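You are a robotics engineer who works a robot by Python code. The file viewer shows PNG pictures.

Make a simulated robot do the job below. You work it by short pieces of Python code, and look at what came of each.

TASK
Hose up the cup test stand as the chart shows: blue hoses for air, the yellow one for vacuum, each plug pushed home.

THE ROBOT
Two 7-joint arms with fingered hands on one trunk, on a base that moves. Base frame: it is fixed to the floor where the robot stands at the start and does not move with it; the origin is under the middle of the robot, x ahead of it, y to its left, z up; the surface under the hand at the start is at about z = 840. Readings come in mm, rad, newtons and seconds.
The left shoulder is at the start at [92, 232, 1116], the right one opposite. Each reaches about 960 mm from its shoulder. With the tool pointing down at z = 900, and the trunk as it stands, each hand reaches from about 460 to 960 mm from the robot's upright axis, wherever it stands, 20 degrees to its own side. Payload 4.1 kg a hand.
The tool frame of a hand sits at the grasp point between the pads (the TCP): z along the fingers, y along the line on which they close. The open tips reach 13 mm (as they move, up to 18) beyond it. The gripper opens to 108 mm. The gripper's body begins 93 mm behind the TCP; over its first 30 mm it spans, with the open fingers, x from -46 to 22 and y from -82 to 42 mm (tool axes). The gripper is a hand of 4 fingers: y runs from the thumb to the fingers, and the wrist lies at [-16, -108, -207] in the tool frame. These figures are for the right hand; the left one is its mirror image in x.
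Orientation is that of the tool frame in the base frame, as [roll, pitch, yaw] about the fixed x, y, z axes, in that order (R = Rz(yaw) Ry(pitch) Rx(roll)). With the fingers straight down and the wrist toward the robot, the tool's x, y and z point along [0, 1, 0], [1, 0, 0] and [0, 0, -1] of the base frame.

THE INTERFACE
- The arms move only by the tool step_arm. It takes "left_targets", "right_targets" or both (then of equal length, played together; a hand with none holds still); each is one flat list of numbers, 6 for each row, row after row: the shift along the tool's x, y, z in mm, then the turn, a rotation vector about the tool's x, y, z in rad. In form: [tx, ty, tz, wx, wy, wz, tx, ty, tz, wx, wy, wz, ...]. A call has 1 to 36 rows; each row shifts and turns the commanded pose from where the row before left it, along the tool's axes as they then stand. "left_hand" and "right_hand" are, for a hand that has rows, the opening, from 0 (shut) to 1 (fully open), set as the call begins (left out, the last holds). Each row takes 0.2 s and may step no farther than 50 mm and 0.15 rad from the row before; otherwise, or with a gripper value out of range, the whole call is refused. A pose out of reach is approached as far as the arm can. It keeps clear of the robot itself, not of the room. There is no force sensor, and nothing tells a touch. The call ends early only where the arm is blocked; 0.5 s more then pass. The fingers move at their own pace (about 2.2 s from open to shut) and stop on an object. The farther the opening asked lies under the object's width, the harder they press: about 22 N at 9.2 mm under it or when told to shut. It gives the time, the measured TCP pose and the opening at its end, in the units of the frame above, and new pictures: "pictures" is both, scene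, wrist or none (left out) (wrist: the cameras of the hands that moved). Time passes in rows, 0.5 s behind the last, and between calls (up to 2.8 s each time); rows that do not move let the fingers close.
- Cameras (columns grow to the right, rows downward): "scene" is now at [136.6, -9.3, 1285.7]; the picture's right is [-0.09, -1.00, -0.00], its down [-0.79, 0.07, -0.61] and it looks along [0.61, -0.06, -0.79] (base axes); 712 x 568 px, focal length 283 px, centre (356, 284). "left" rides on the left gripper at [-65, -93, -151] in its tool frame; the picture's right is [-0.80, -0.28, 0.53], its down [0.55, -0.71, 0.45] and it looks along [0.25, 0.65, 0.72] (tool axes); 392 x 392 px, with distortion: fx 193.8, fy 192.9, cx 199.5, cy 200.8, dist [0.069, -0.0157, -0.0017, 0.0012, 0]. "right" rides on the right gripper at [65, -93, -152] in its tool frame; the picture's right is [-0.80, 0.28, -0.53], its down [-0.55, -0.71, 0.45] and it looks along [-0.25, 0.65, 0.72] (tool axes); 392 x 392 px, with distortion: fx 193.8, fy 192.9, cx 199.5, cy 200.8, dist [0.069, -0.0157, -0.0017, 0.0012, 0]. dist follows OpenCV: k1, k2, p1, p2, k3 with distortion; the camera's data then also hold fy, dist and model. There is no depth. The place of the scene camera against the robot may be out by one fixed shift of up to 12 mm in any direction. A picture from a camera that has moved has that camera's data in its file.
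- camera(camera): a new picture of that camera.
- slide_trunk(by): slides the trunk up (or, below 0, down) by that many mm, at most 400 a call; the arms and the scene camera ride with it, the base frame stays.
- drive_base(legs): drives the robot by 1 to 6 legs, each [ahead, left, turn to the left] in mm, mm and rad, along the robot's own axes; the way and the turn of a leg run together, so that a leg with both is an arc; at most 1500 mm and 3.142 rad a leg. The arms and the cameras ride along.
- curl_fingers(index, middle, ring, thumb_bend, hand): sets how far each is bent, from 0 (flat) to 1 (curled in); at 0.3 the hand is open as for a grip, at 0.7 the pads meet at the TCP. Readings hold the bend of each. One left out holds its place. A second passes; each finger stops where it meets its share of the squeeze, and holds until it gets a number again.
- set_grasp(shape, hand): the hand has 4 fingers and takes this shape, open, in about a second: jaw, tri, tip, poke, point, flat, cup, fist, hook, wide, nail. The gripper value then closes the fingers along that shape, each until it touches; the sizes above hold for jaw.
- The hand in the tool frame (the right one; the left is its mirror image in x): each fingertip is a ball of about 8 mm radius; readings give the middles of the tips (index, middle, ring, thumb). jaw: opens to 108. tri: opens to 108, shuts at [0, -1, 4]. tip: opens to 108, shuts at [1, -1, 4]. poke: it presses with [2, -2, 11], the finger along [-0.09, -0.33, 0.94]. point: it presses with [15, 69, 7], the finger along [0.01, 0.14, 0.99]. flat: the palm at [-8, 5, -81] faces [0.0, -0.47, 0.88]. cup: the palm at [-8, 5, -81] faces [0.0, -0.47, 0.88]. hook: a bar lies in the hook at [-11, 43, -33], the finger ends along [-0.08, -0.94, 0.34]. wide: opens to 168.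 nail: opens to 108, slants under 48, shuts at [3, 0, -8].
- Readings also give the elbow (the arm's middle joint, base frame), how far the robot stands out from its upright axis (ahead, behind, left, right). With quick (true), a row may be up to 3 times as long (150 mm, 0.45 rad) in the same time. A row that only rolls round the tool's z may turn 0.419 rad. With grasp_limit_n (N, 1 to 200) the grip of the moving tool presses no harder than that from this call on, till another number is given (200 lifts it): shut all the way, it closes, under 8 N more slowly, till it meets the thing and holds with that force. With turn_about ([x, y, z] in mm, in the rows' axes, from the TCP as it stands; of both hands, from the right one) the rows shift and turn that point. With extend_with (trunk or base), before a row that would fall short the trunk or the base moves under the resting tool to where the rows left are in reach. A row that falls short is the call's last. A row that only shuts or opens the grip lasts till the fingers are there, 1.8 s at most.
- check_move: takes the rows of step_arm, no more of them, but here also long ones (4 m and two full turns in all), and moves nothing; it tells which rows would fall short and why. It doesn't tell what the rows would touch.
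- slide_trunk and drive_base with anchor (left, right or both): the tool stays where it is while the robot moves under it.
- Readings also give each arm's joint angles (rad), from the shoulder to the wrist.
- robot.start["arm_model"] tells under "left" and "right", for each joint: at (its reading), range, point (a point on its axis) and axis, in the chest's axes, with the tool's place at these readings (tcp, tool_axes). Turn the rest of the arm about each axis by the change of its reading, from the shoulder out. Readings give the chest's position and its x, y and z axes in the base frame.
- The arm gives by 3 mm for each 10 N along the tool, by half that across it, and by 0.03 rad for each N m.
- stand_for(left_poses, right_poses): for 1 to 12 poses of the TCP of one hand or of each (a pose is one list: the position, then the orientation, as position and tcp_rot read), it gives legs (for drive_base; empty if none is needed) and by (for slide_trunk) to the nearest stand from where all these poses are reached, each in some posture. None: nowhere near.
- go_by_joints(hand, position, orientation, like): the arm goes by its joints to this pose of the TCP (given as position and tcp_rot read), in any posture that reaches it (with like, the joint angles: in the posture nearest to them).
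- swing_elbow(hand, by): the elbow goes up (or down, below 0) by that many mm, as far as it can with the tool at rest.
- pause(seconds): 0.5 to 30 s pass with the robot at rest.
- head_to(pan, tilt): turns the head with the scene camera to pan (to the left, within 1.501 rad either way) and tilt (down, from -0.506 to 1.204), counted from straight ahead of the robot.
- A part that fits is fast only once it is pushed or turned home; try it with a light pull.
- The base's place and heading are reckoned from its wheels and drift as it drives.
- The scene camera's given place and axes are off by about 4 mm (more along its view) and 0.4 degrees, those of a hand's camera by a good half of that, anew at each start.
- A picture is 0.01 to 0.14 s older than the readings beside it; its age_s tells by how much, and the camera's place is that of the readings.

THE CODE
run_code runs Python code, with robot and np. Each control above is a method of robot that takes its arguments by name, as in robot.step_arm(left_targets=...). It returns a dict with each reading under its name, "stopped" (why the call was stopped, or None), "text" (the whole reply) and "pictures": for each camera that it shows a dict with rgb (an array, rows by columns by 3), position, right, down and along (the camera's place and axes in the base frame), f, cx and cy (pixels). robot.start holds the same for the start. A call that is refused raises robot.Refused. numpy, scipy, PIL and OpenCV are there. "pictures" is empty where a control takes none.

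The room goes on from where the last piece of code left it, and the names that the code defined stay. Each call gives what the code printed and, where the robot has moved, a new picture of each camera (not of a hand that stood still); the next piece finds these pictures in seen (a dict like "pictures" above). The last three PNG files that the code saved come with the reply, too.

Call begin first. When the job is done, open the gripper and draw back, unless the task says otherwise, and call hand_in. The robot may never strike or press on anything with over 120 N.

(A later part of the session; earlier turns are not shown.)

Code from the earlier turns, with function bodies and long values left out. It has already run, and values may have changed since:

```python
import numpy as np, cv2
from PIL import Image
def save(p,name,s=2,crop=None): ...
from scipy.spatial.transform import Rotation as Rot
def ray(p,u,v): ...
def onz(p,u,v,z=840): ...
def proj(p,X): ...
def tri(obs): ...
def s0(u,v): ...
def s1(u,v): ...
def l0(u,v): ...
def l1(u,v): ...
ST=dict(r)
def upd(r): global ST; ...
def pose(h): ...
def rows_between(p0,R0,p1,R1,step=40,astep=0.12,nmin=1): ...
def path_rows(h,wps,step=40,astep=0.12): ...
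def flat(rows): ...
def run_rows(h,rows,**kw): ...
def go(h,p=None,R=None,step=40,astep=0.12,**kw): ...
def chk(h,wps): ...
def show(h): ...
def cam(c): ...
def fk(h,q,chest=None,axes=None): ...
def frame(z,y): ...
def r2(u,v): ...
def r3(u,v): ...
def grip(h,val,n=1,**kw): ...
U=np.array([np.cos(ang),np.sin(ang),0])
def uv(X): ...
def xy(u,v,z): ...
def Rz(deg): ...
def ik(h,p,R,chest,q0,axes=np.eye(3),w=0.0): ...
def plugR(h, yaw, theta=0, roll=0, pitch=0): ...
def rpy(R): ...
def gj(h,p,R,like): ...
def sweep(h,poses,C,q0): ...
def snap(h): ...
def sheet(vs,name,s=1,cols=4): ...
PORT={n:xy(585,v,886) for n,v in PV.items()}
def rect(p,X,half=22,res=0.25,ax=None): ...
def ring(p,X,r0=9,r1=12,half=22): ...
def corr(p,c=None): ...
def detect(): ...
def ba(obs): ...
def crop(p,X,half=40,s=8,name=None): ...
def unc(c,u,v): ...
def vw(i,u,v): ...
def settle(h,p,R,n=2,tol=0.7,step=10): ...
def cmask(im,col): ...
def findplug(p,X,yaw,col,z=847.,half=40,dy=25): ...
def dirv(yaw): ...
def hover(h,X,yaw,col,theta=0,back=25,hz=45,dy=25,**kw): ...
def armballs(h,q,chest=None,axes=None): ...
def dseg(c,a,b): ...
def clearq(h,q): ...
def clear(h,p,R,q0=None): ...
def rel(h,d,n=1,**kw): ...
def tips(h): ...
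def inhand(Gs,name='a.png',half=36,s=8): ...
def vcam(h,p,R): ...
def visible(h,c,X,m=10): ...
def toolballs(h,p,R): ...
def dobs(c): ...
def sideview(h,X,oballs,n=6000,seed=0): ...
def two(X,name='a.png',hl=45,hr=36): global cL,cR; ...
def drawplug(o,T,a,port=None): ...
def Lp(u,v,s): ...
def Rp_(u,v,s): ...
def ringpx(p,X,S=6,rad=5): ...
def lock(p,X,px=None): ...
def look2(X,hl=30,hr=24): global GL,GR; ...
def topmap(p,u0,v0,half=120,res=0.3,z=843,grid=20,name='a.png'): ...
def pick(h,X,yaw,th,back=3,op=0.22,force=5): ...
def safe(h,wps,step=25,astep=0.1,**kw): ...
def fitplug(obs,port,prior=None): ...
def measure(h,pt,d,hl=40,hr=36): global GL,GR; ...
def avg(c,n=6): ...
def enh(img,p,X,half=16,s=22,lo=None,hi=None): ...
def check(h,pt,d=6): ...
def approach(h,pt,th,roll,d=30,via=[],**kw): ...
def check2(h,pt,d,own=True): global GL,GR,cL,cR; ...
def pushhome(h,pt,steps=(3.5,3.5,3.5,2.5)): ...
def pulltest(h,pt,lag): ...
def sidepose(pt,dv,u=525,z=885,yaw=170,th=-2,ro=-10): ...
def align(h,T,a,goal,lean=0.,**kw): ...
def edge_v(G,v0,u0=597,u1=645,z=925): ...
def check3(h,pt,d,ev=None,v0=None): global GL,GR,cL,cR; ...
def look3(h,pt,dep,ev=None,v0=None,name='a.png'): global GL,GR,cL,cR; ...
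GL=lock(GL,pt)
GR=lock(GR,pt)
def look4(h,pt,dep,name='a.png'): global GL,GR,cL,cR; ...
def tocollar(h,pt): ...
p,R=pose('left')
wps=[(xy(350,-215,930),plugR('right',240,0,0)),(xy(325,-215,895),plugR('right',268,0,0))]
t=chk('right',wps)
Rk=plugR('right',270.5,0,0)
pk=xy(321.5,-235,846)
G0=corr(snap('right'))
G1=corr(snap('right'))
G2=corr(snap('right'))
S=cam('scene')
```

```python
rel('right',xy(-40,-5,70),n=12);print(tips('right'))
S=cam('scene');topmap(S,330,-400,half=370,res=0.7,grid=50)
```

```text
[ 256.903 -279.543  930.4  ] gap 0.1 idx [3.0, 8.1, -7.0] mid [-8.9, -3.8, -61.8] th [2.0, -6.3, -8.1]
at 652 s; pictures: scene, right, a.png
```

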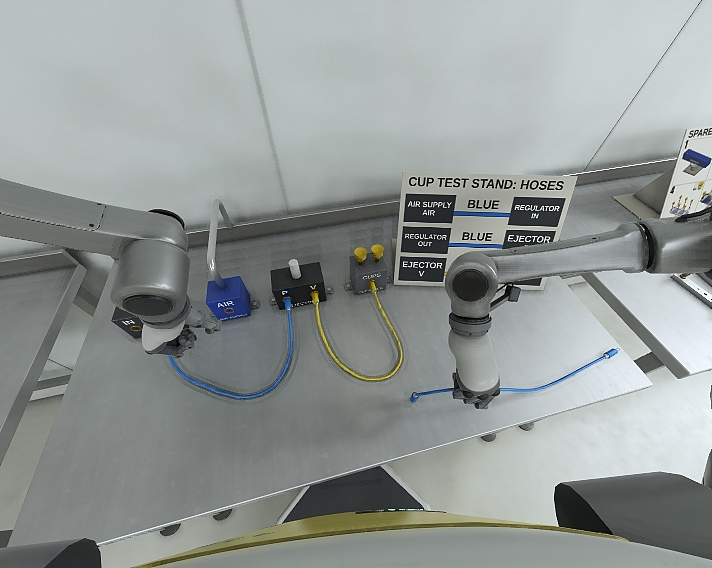

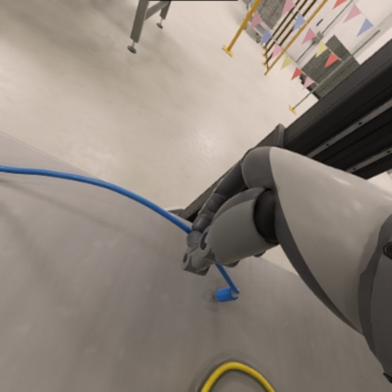

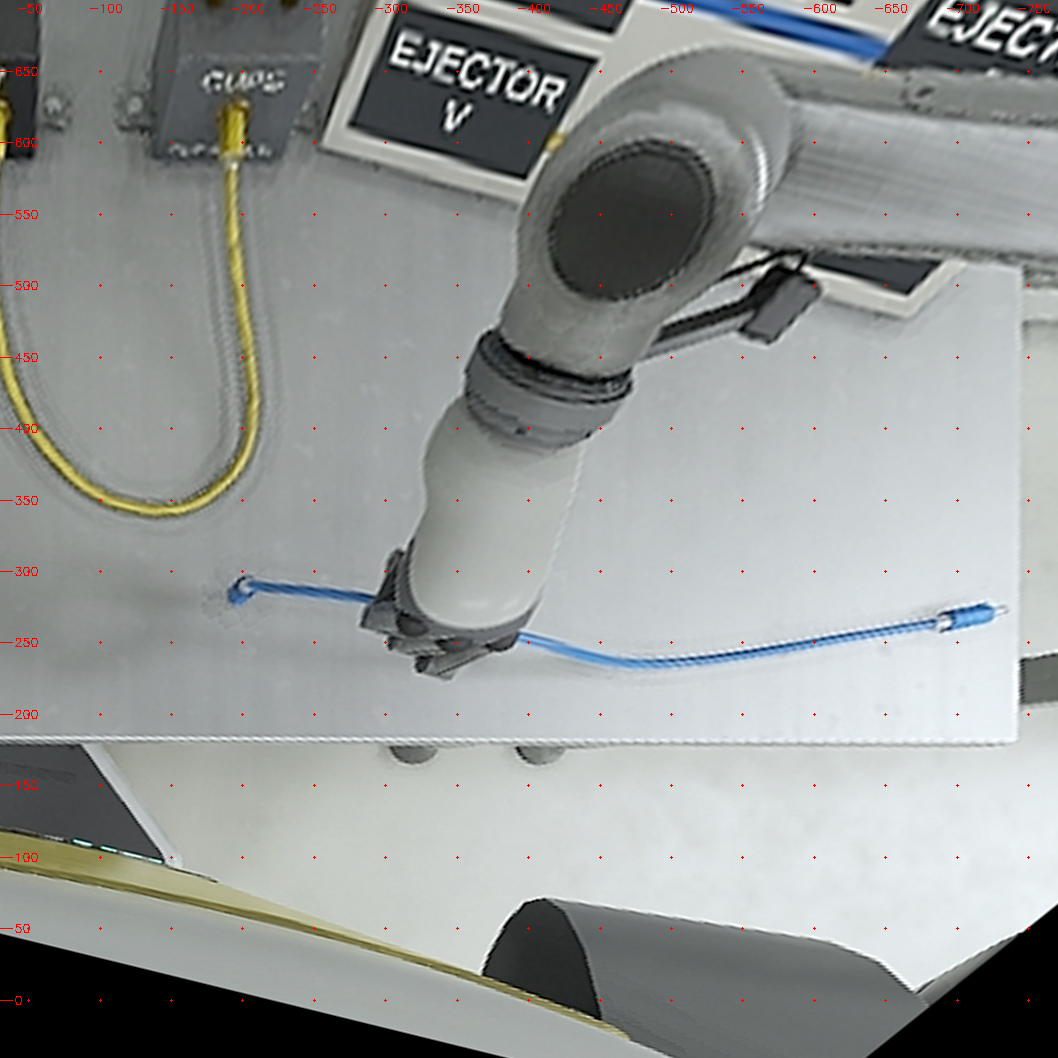

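```python
Rk=plugR('right',278,0,0)
wps=[(xy(265,-270,950),Rk),(xy(280,-70,950),Rk),(xy(280,-72,925),Rk),(xy(280,-105,890),Rk),(xy(280,-125,846),Rk)]
t=chk('right',wps);print(t[:100])
if t.startswith('every'):
    print(safe('right',wps,step=9))
S=cam('scene');topmap(S,330,-200,half=400,res=0.75,grid=50)
```

```text
every row is in reach
right fingertips at the last pose, as now bent (base frame): [[290.0, -87.0, 8
right [ 267.375 -269.683  950.7  ] [ 1.12  1.07 -1.58  2.1  -1.35  1.46  1.05] gap 0.1 [(166, 'palm', 'table'), (185, 'fore', 'cups')]
right [278.141 -69.778 948.3  ] [ 1.23  0.51 -1.55  1.92 -1.29  1.39  1.42] gap 0.1 [(164, 'palm', 'table'), (173, 'fore', 'cups')]
right [278.751 -71.791 925.   ] [ 1.2   0.5  -1.58  1.88 -1.32  1.38  1.39] gap 0.1 [(140, 'palm', 'table'), (157, 'fore', 'cups')]
right [ 279.625 -107.209  890.   ] [ 1.14  0.58 -1.62  1.87 -1.37  1.36  1.28] gap 0.1 [(107, 'palm', 'table'), (128, 'fore', 'cups')]
right [ 281.8   -125.127  846.7  ] [ 1.08  0.58 -1.66  1.8  -1.43  1.34  1.21] gap 0.1 [(61, 'palm', 'table'), (84, 'palm', 'table')]
True
at 665 s; pictures: scene, right, a.png
```

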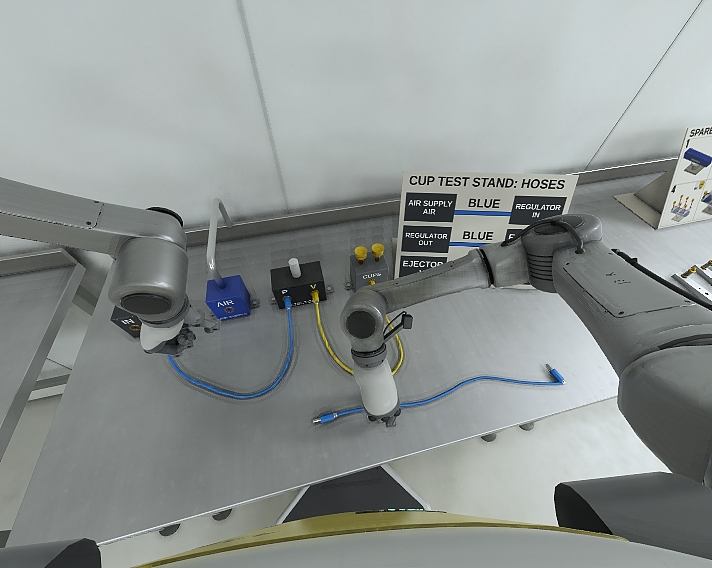

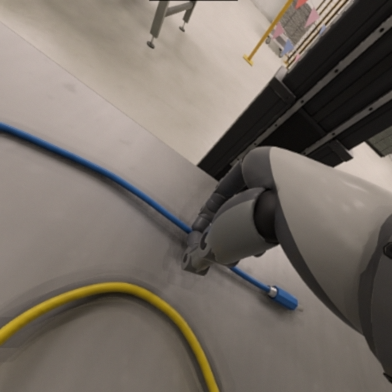

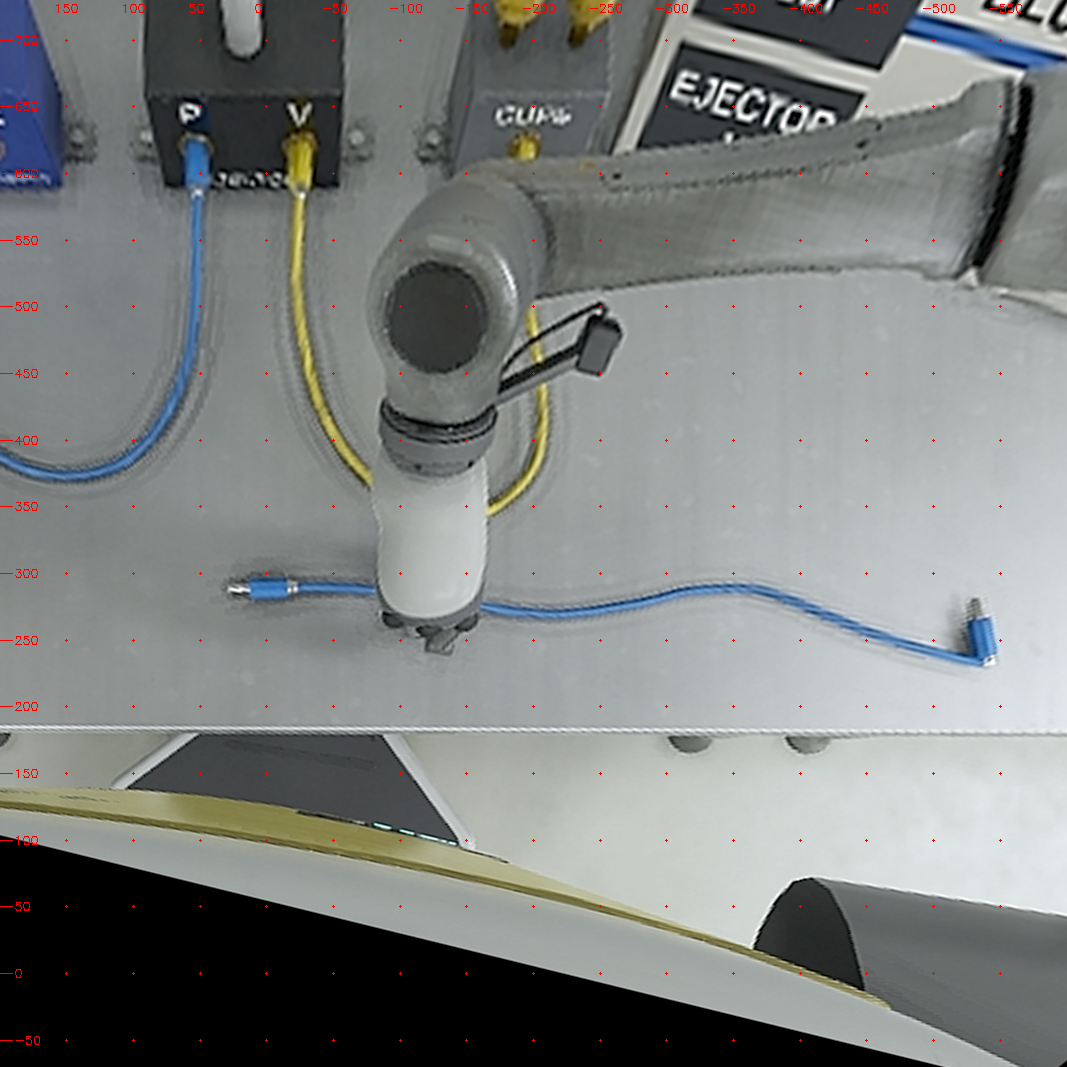

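```python
rel('right',[0,0,-4]);grip('right',0.2,n=3);rel('right',[0,0,70],n=4)
wps=[(xy(380,-330,960),plugR('right',230,5,0))]
print(safe('right',wps,step=30))
X=xy(288,-1,847);R=plugR('left',98,24,0)
wps=[(xy(380,100,960),plugR('left',55,15,5)),(X-30*dirv(98)+[0,0,50],R)]
t=chk('left',wps+[(X+[0,0,-7],R)]);print(t[:200])
if t.startswith('every'):
    print(safe('left',wps,step=30,left_hand=0.25))
    Xc,yw=hover('left',X,98,'b',theta=24,back=30)
```

```text
right [ 380.627 -331.198  959.8  ] [ 1.06  1.21 -1.46  1.73 -1.05  1.33  1.26] gap 21.5 [(132, 'fore', 'chart'), (161, 'fore', 'chart')]
True
every row is in reach
left fingertips at the last pose, as now bent (base frame): [[265.0, 39.0, 846.0], [295.0, 15.0, 882.0], [301.0, -4.0, 883.0], [309.0, 43.0, 848.0]]
left [382.111 100.221 959.5  ] [ 1.52  0.62 -1.86  1.99 -1.41  1.5   1.08] gap 26.8 [(166, 'palm', 'table'), (175, 'fore', 'sil')]
left [286.656 -32.427 896.2  ] [ 1.32  0.28 -1.82  1.6  -1.11  1.34  1.69] gap 26.8 [(97, 'palm', 'table'), (110, 'fore', 'cups')]
True
plug [288.719  -4.646 847.   ] 100.0
at 677 s; pictures: scene, right, left, a.png
```

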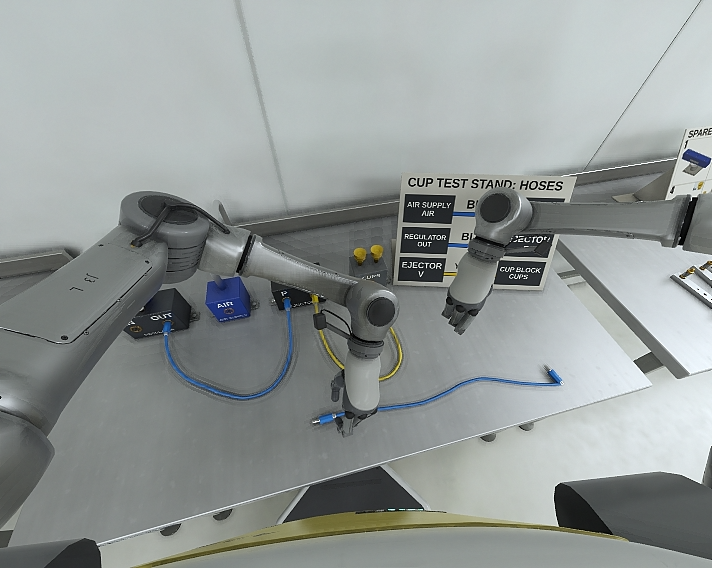

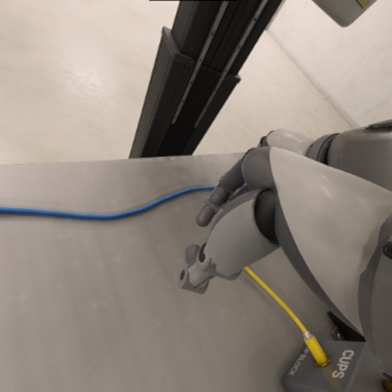

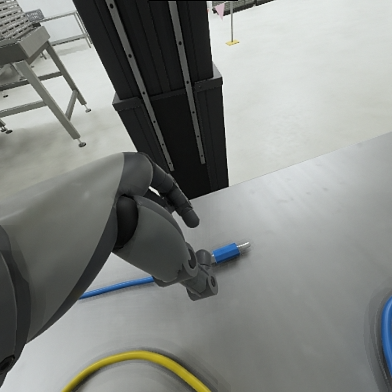

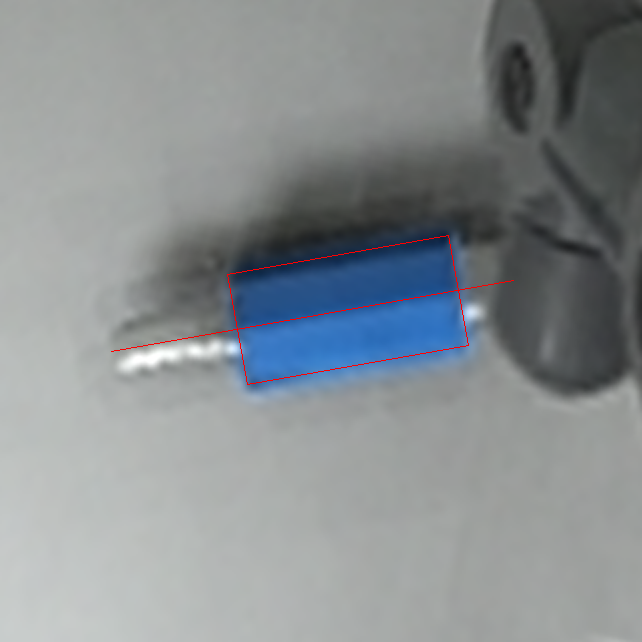

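```python
pick('left',Xc,yw,24,back=4.5)
```

```text
[288.794  -7.529 846.   ] [287.571  -6.679 840.2  ] gap 24.1 idx [-2.0, 19.7, -8.3] mid [9.3, -4.5, -50.6] th [0.0, -19.4, -9.2]
[287.784  -6.61  839.7  ] gap 12.0 idx [-2.5, 12.4, -7.1] mid [9.2, -4.4, -58.2] th [-0.1, -14.2, -8.9]
[286.959  -7.396 864.9  ] gap 11.7 idx [-2.5, 12.4, -7.1] mid [9.2, -4.4, -58.2] th [-0.1, -14.2, -8.9]
at 685 s; pictures: scene, left, a.png
```

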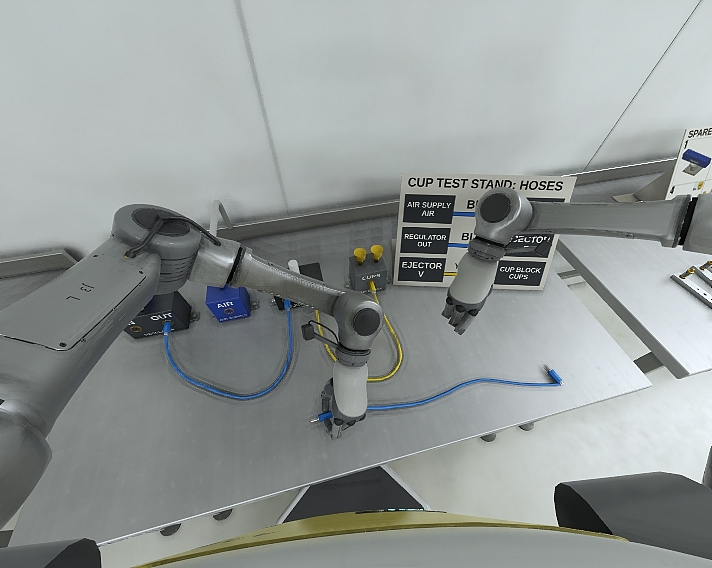

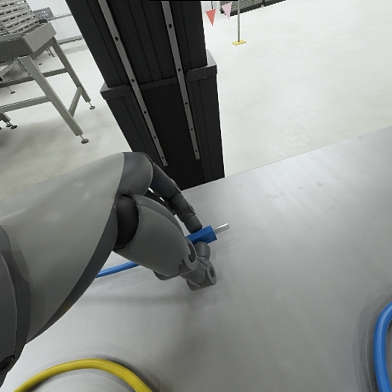

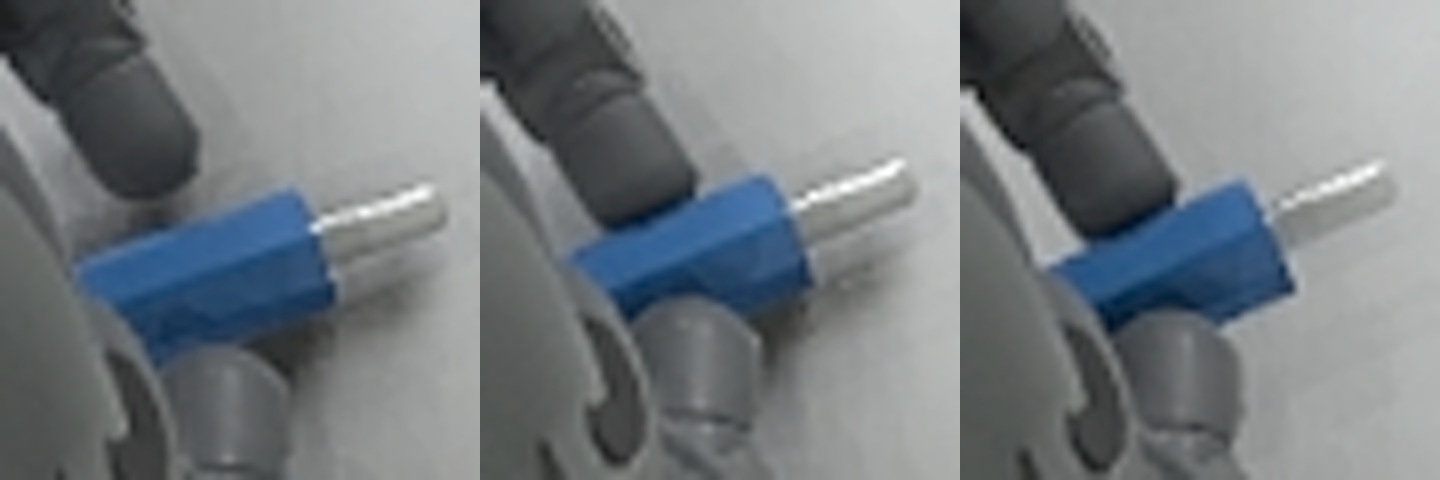

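```python
pt=PORT['IN'];grip('left',0.0,n=1,grasp_limit_n=9)
via=[(xy(295,200,870),plugR('left',92,22,0)),(xy(330,380,872),plugR('left',65,22,5)),(xy(430,410,880),plugR('left',25,20,20))]
o=approach('left',pt,18,40,d=40,via=via)
for dv,z,yaw in[(150,908,162),(145,905,160),(160,908,160)]:
    print(dv,z,yaw);sidepose(pt,dv,z=z,yaw=yaw)
```

```text
left [296.063 202.362 870.6  ] [ 1.27  0.79 -2.03  1.98 -1.39  1.23  1.46] gap 9.8 [(73, 'palm', 'table'), (93, 'palm', 'table')]
left [329.162 378.504 871.1  ] [ 1.24  1.18 -2.15  2.15 -1.93  1.34  1.05] gap 11.4 [(72, 'palm', 'table'), (96, 'palm', 'table')]
left [430.373 410.294 878.6  ] [ 1.33  1.51 -2.17  2.2  -2.38  1.06  0.35] gap 10.7 [(73, 'palm', 'table'), (110, 'palm', 'table')]
left [513.802 395.499 878.6  ] [ 1.3   1.59 -2.17  1.82 -1.82  0.4  -0.58] gap 10.4 [(56, 'palm', 'table'), (82, 'palm', 'reg')]
[513.787 395.401 878.6  ] gap 10.4 idx [-2.4, 12.5, -6.3] mid [9.9, -3.4, -58.9] th [-0.5, -13.6, -9.3]
150 908 162
cam rel [ 174.843  223.867 -154.416] px [200.541 166.003] True True ([(56, 'palm', 'air'), (64, 'palm', 'pipe1'), (69, 'palm', 'reg')], np.float64(0.0), np.float64(0.41))
145 905 160
cam rel [ 177.351  214.796 -151.416] px [199.562 165.059] True True ([(55, 'palm', 'air'), (64, 'palm', 'reg'), (66, 'palm', 'pipe1')], np.float64(0.0), np.float64(0.4))
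160 908 160
cam rel [ 177.351  229.796 -154.416] px [196.529 159.729] True True ([(54, 'palm', 'air'), (59, 'palm', 'pipe1'), (64, 'palm', 'pipe2')], np.float64(0.0), np.float64(0.44))
at 699 s; pictures: scene, left, a.png
```

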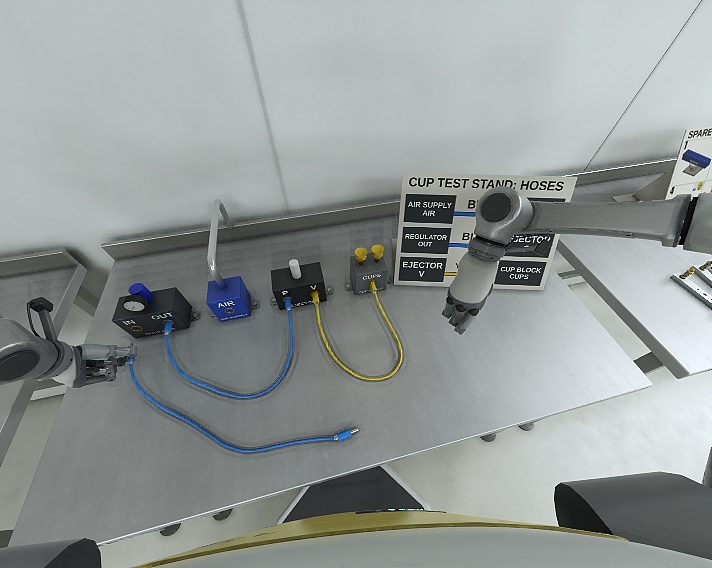

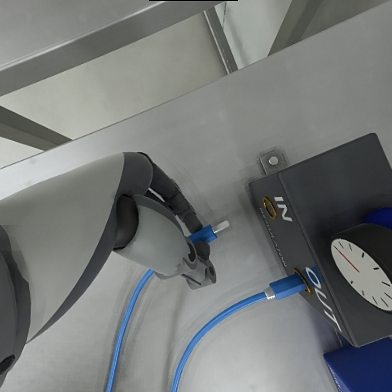

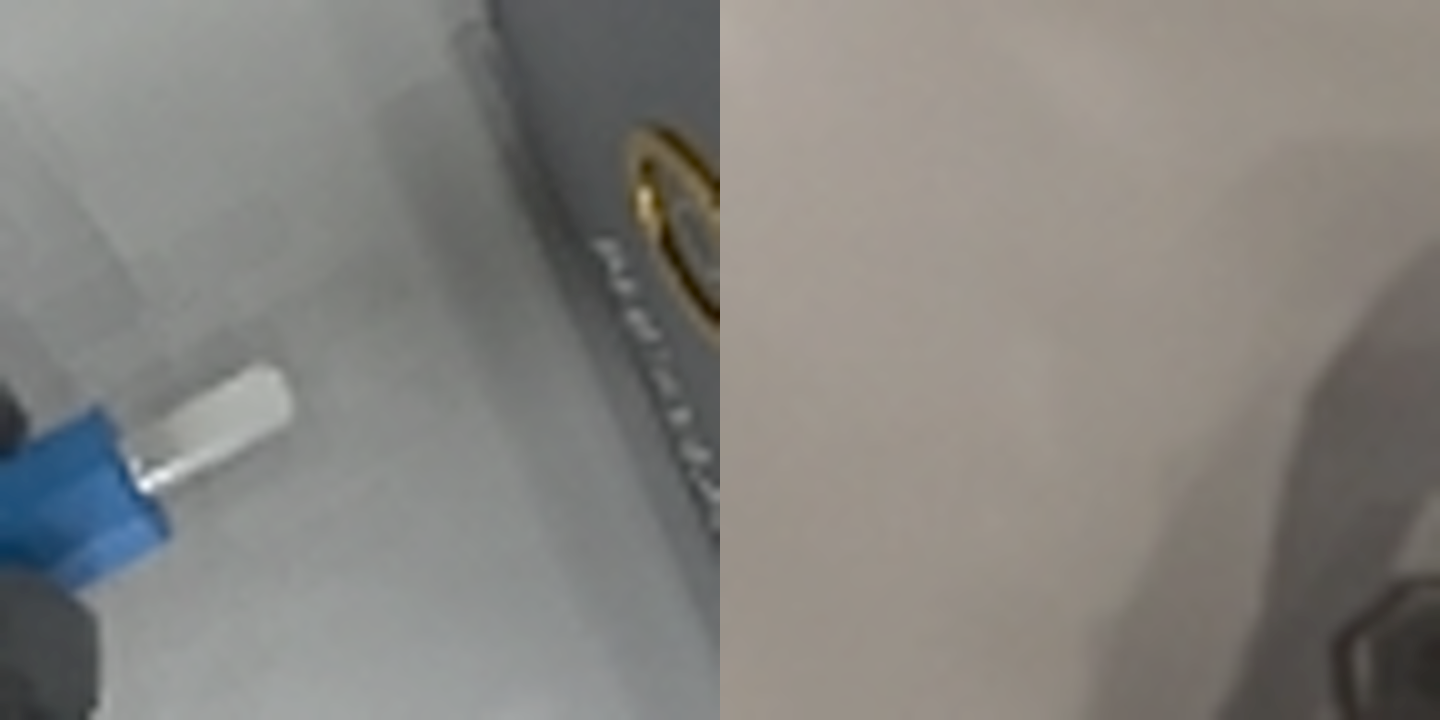

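```python
p,R=sidepose(pt,148,z=908,yaw=160)
wps=[(xy(420,-100,980),plugR('right',205,2,-5)),(xy(440,100,980),plugR('right',178,0,-8)),(p+xy(-35,-10,60),R),(p+xy(-10,0,25),R),(p,R)]
t=chk('right',wps);print(t[:200])
if t.startswith('every'):
    print(safe('right',wps,step=30,right_hand=0.05));upd(robot.pause(seconds=0.5))
    o=measure('left',pt,36,hl=45,hr=36)
```

```text
cam rel [ 177.351  217.796 -154.416] px [198.06  164.943] True True ([(56, 'palm', 'air'), (65, 'palm', 'pipe1'), (68, 'palm', 'reg')], np.float64(0.0), np.float64(0.41))
every row is in reach
right fingertips at the last pose, as now bent (base frame): [[484.0, 344.0, 920.0], [482.0, 312.0, 960.0], [497.0, 301.0, 968.0], [473.0, 308.0, 915.0]]
right [418.378 -98.219 981.6  ] [ 1.17  0.89 -1.47  1.82 -1.1   0.86  1.97] gap 4.2 [(126, 'fore', 'cups'), (142, 'palm', 'cups')]
right [442.557  96.041 979.2  ] [ 1.01  0.42 -1.11  1.79 -1.96  0.92  3.01] gap 4.3 [(162, 'palm', 'pipe1'), (162, 'palm', 'ej')]
right [488.275 244.312 967.9  ] [ 0.7  -0.18 -0.73  1.52 -2.66  1.24  3.01] gap 4.3 [(110, 'palm', 'pipe1'), (111, 'palm', 'pipe2')]
right [515.525 252.777 934.4  ] [ 0.75 -0.16 -0.77  1.36 -2.61  1.09  3.01] gap 4.3 [(78, 'palm', 'pipe1'), (81, 'palm', 'pipe2')]
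right [525.657 253.588 906.9  ] [ 0.78 -0.14 -0.83  1.27 -2.57  0.98  3.02] gap 4.3 [(60, 'palm', 'air'), (69, 'palm', 'pipe1')]
True
at 708 s; pictures: scene, right, a.png
```

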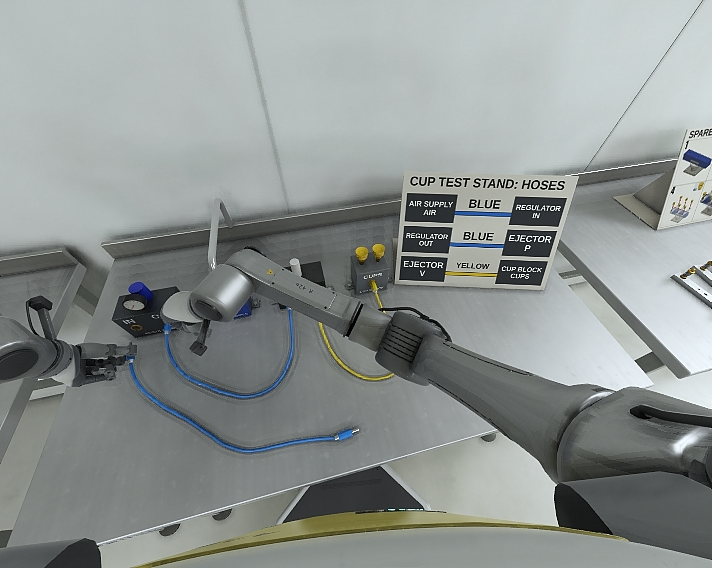

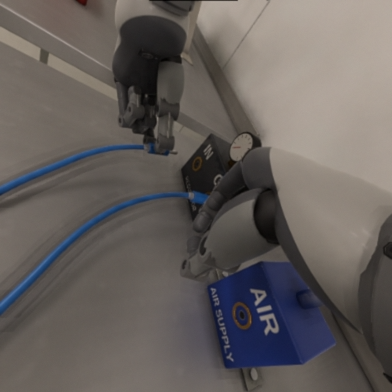

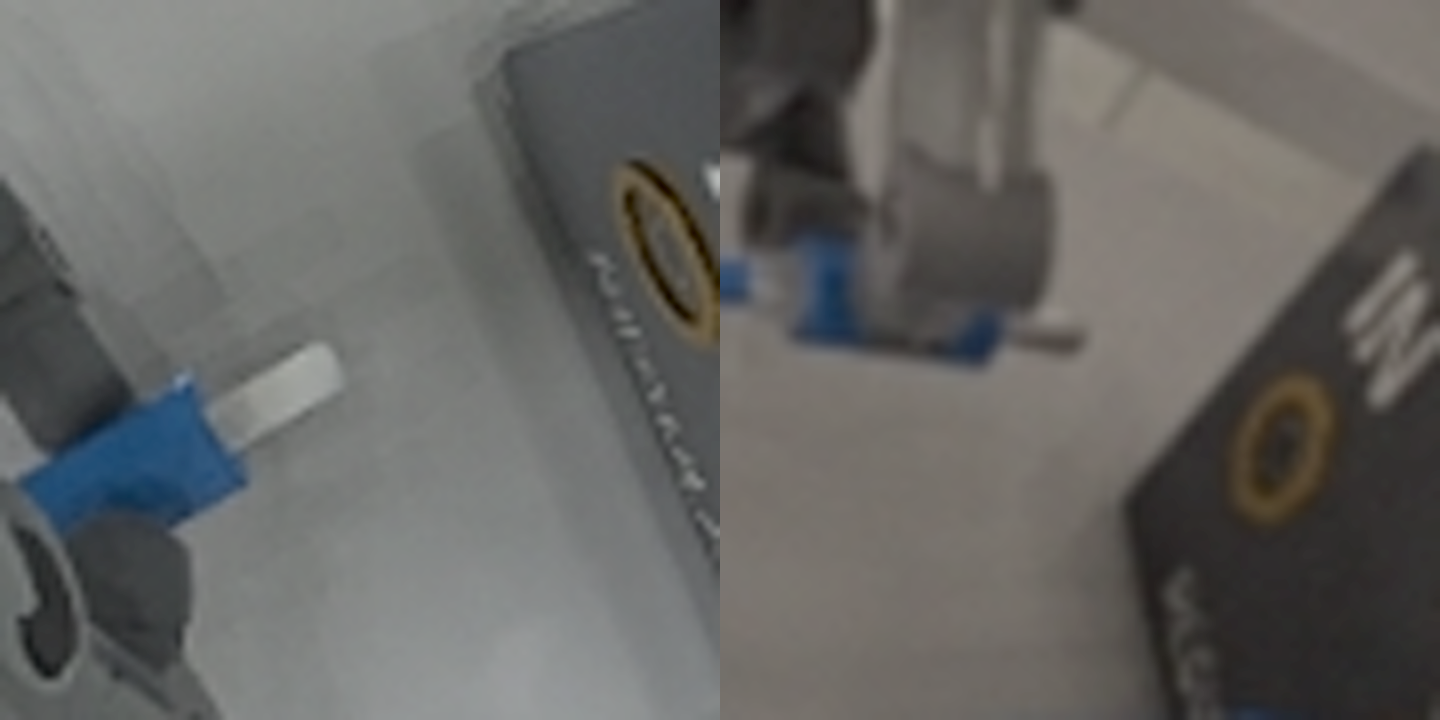

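```python
GL=lock(GL,pt);GR=lock(GR,pt)
T,a=fitplug([Lp(337,362,30),Lp(219,428,14),Rp_(1086,336,30),Rp_(992,318,14),Rp_(808,290,-14),Rp_(750,280,-21)],pt)
Image.fromarray(drawplug(o,T,a,pt)).save('a.png')
p,R=pose('left');ax=np.cross(a,U);ang=np.arccos(a@U);print(np.degrees(ang))
for lean in(0,2,4):
    dR=Rot.from_rotvec(ax/np.linalg.norm(ax)*(ang-np.radians(lean))).as_matrix()
    for dep in(-10,12):
        print(lean,dep,clear('left',pt+dep*U-dR@(T-p),dR@R))
```

```text
lock shift px [2.167 0.667] 0.88
lock shift px [0.833 0.5  ] 0.91
tip-port [-40.313   3.475   2.859] yaw,pitch [8.968 8.081] ds 2.0 res [ 0.  -0.2  0.   0.1  0.2 -0.1 -0.1  0.2 -0.4 -0.1  0.3  0.   0.3] in hand [-33.693   1.733  -2.377] [-0.994  0.027  0.101]
12.049776952343967
0 -10 ([(40, 'palm', 'reg'), (54, 'palm', 'gauge'), (54, 'palm', 'reg')], np.float64(0.0), np.float64(0.87))
0 12 ([(21, 'palm', 'reg'), (38, 'palm', 'gauge'), (39, 'palm', 'reg')], np.float64(0.0), np.float64(0.84))
2 -10 ([(41, 'palm', 'reg'), (56, 'palm', 'gauge'), (56, 'palm', 'reg')], np.float64(0.0), np.float64(0.85))
2 12 ([(22, 'palm', 'reg'), (39, 'palm', 'gauge'), (40, 'palm', 'reg')], np.float64(0.0), np.float64(0.66))
4 -10 ([(43, 'palm', 'reg'), (56, 'palm', 'table'), (58, 'palm', 'gauge')], np.float64(0.0), np.float64(0.74))
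4 12 ([(24, 'palm', 'reg'), (40, 'palm', 'gauge'), (41, 'palm', 'reg')], np.float64(0.0), np.float64(0.9))
at 708 s; pictures: a.png
```

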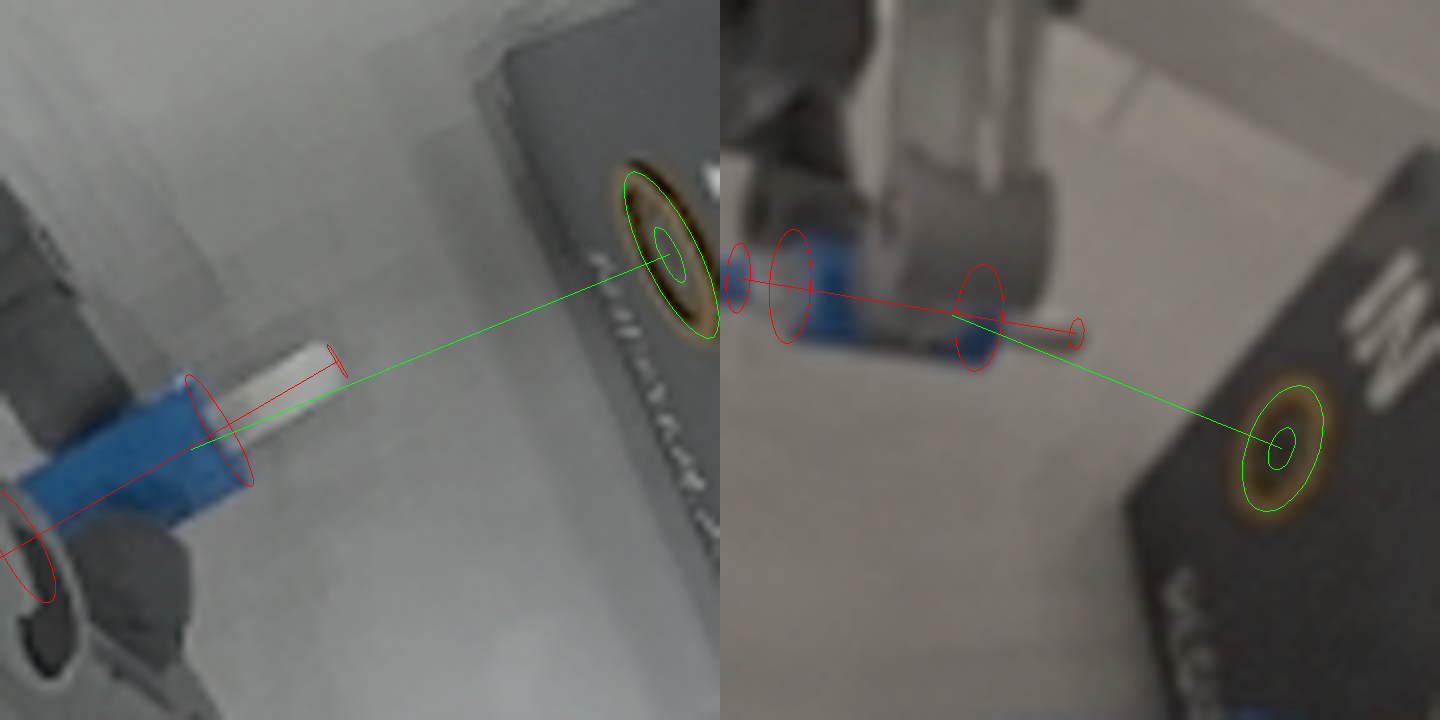

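```python
align('left',T,a,pt-32*U,lean=0);upd(robot.pause(seconds=0.5));print(tips('left'),clearq('left',ST['left_joint angles']))
o=measure('left',pt,34,hl=45,hr=36)
GL=lock(GL,pt);GR=lock(GR,pt)
Image.fromarray(np.vstack([o,drawplug(o,pt-32*U,U,pt)])).save('a.png')
```

```text
[518.622 397.307 880.2  ] gap 10.7 idx [-2.2, 12.8, -7.6] mid [9.9, -3.4, -58.9] th [-1.8, -13.5, -9.1] [(60, 'palm', 'table'), (62, 'palm', 'reg'), (74, 'cam', 'gauge')]
lock shift px [ 2.333 -0.333] 0.96
lock shift px [0.833 0.5  ] 0.91
at 711 s; pictures: scene, left, a.png
```

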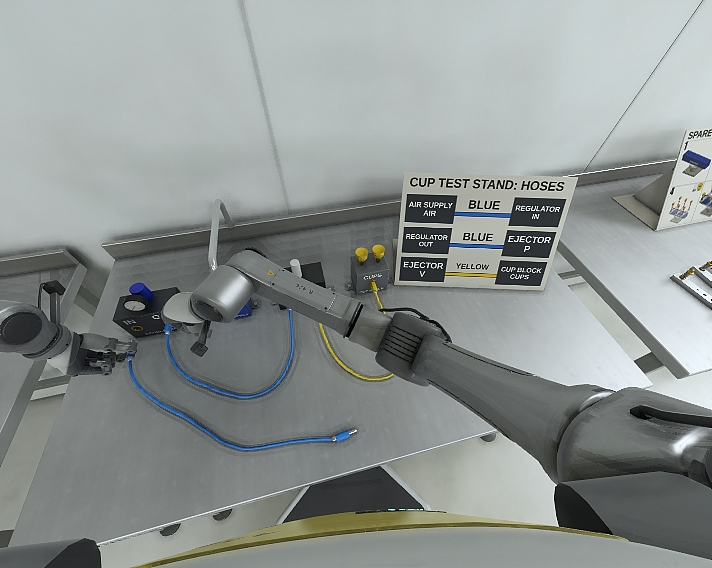

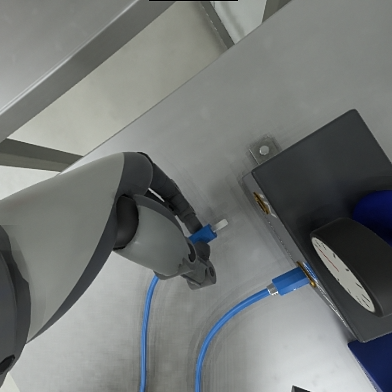

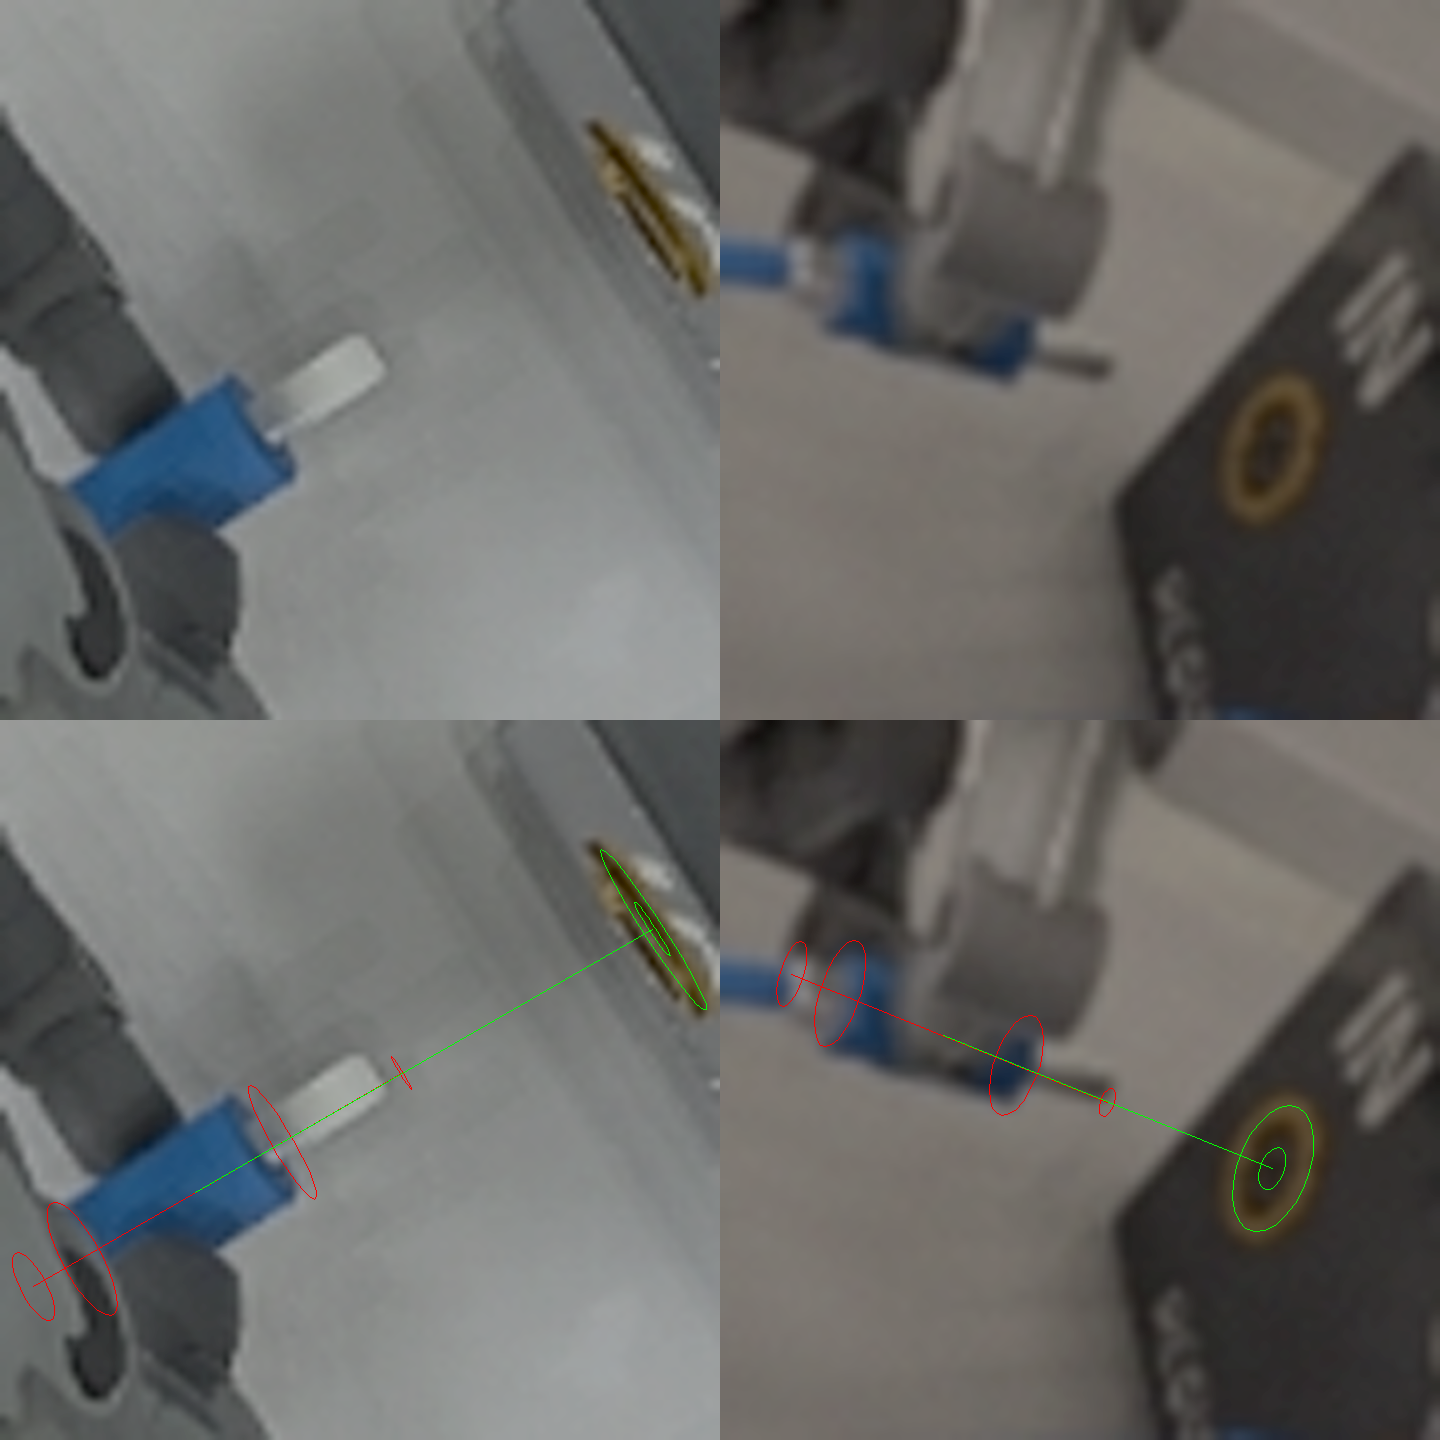

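```python
T,a=fitplug([Lp(375,352,30),Lp(264,420,14),Rp_(1112,366,30),Rp_(1024,345,14),Rp_(842,286,-14),Rp_(792,268,-21)],pt)
EV=edge_v(GL,431);print('EV',EV)
p,R=pose('left');ax=np.cross(a,U);ang=np.arccos(a@U);print(np.degrees(ang))
dR=Rot.from_rotvec(ax/np.linalg.norm(ax)*(ang)).as_matrix()
for dep in(-10,12):print(dep,clear('left',pt+dep*U-dR@(T-p),dR@R))
align('left',T,a,pt-11*U,lean=0);upd(robot.pause(seconds=0.5));print(tips('left'),clearq('left',ST['left_joint angles']))
o1,d1=look3('left',pt,-11,EV,431);Image.fromarray(np.vstack([o1,d1])).save('a.png')
```

```text
tip-port [-34.089   1.793   1.088] yaw,pitch [2.581 3.868] ds 3.1 res [ 0.3 -0.3 -0.2  0.3  0.3  0.3 -0.3 -0.4 -0.1 -0.1  0.   0.2  0.5] in hand [-32.443   1.876  -5.007] [-1.     0.017  0.023]
EV 430.22091652741545
4.649596629694097
-10 ([(33, 'palm', 'reg'), (46, 'palm', 'gauge'), (48, 'palm', 'reg')], np.float64(0.0), np.float64(0.92))
12 ([(16, 'palm', 'reg'), (31, 'palm', 'gauge'), (35, 'palm', 'reg')], np.float64(0.0), np.float64(0.79))
[541.373 396.637 881.7  ] gap 10.7 idx [-2.2, 12.8, -7.6] mid [9.9, -3.4, -58.9] th [-1.8, -13.5, -9.1] [(36, 'palm', 'reg'), (49, 'palm', 'gauge'), (53, 'palm', 'reg')]
lock shift px [0.667 0.5  ] 0.9
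at 712 s; pictures: scene, left, a.png
```

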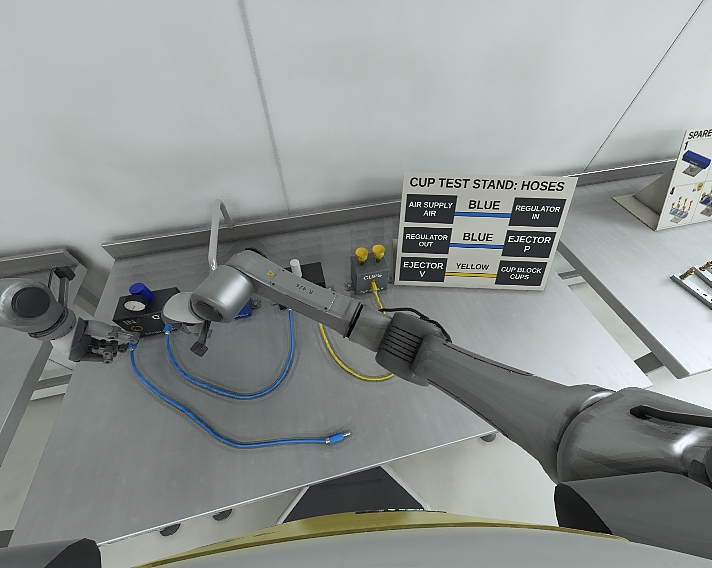

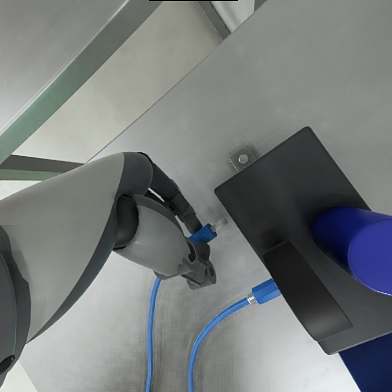

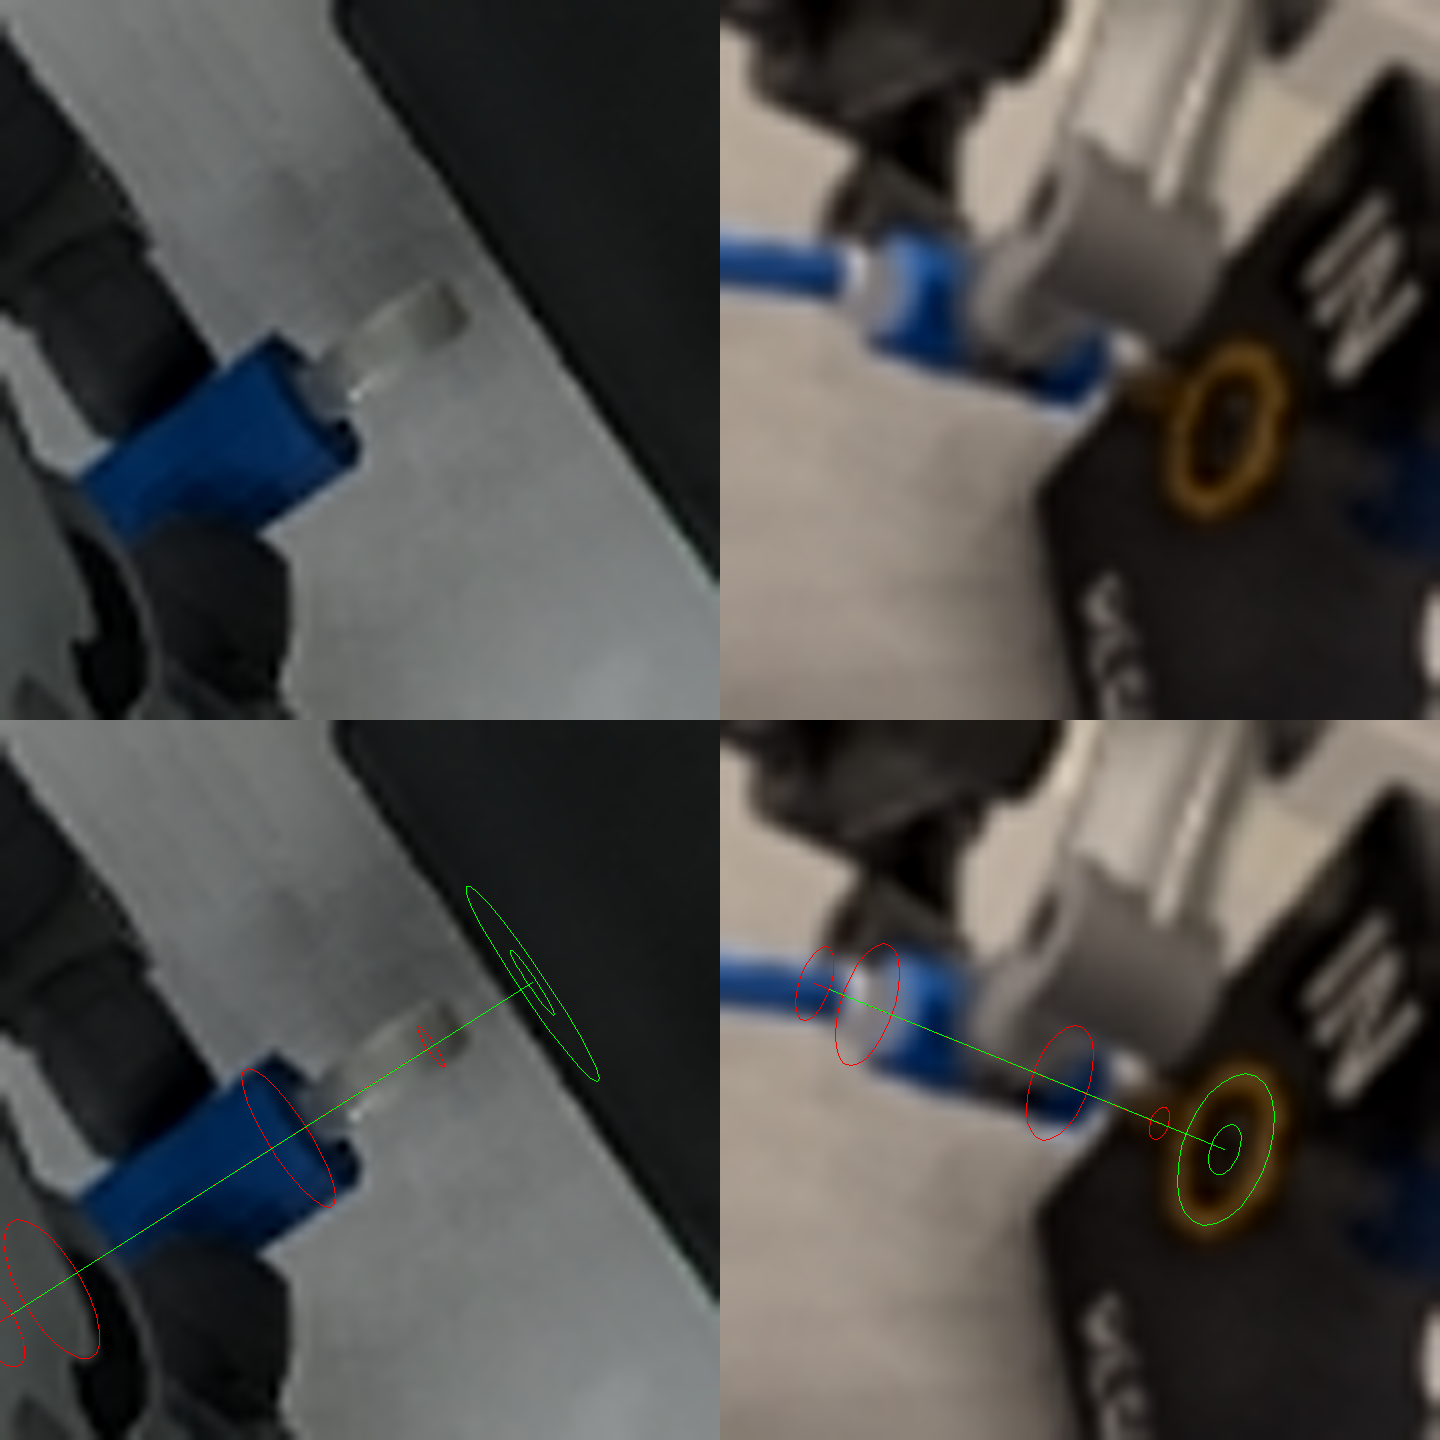

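```python
T,a=fitplug([Lp(457,300,30),Lp(318,394,14),Rp_(1088,366,14),Rp_(1188,396,30),Rp_(892,296,-14),Rp_(838,278,-21)],pt)
p,R=pose('left');ax=np.cross(a,U);ang=np.arccos(a@U);print(np.degrees(ang))
dR=Rot.from_rotvec(ax/np.linalg.norm(ax)*(ang)).as_matrix()
for dep in(-10,12):print(dep,clear('left',pt+dep*U-dR@(T-p),dR@R))
Image.fromarray(drawplug(o1,T,a,pt)).save('a.png')
```

```text
tip-port [-7.238  0.867  1.957] yaw,pitch [1.192 2.815] ds -0.2 res [ 0.1  0.  -0.1 -0.  -0.1 -0.3 -0.   0.1 -0.   0.1  0.1  0.1 -0. ] in hand [-36.025   1.935  -6.867] [-1.     0.003 -0.028]
3.0569940048515996
-10 ([(33, 'palm', 'reg'), (44, 'palm', 'gauge'), (47, 'palm', 'reg')], np.float64(0.0), np.float64(0.86))
12 ([(16, 'palm', 'reg'), (30, 'palm', 'gauge'), (34, 'palm', 'reg')], np.float64(0.0), np.float64(0.71))
at 712 s; pictures: a.png
```

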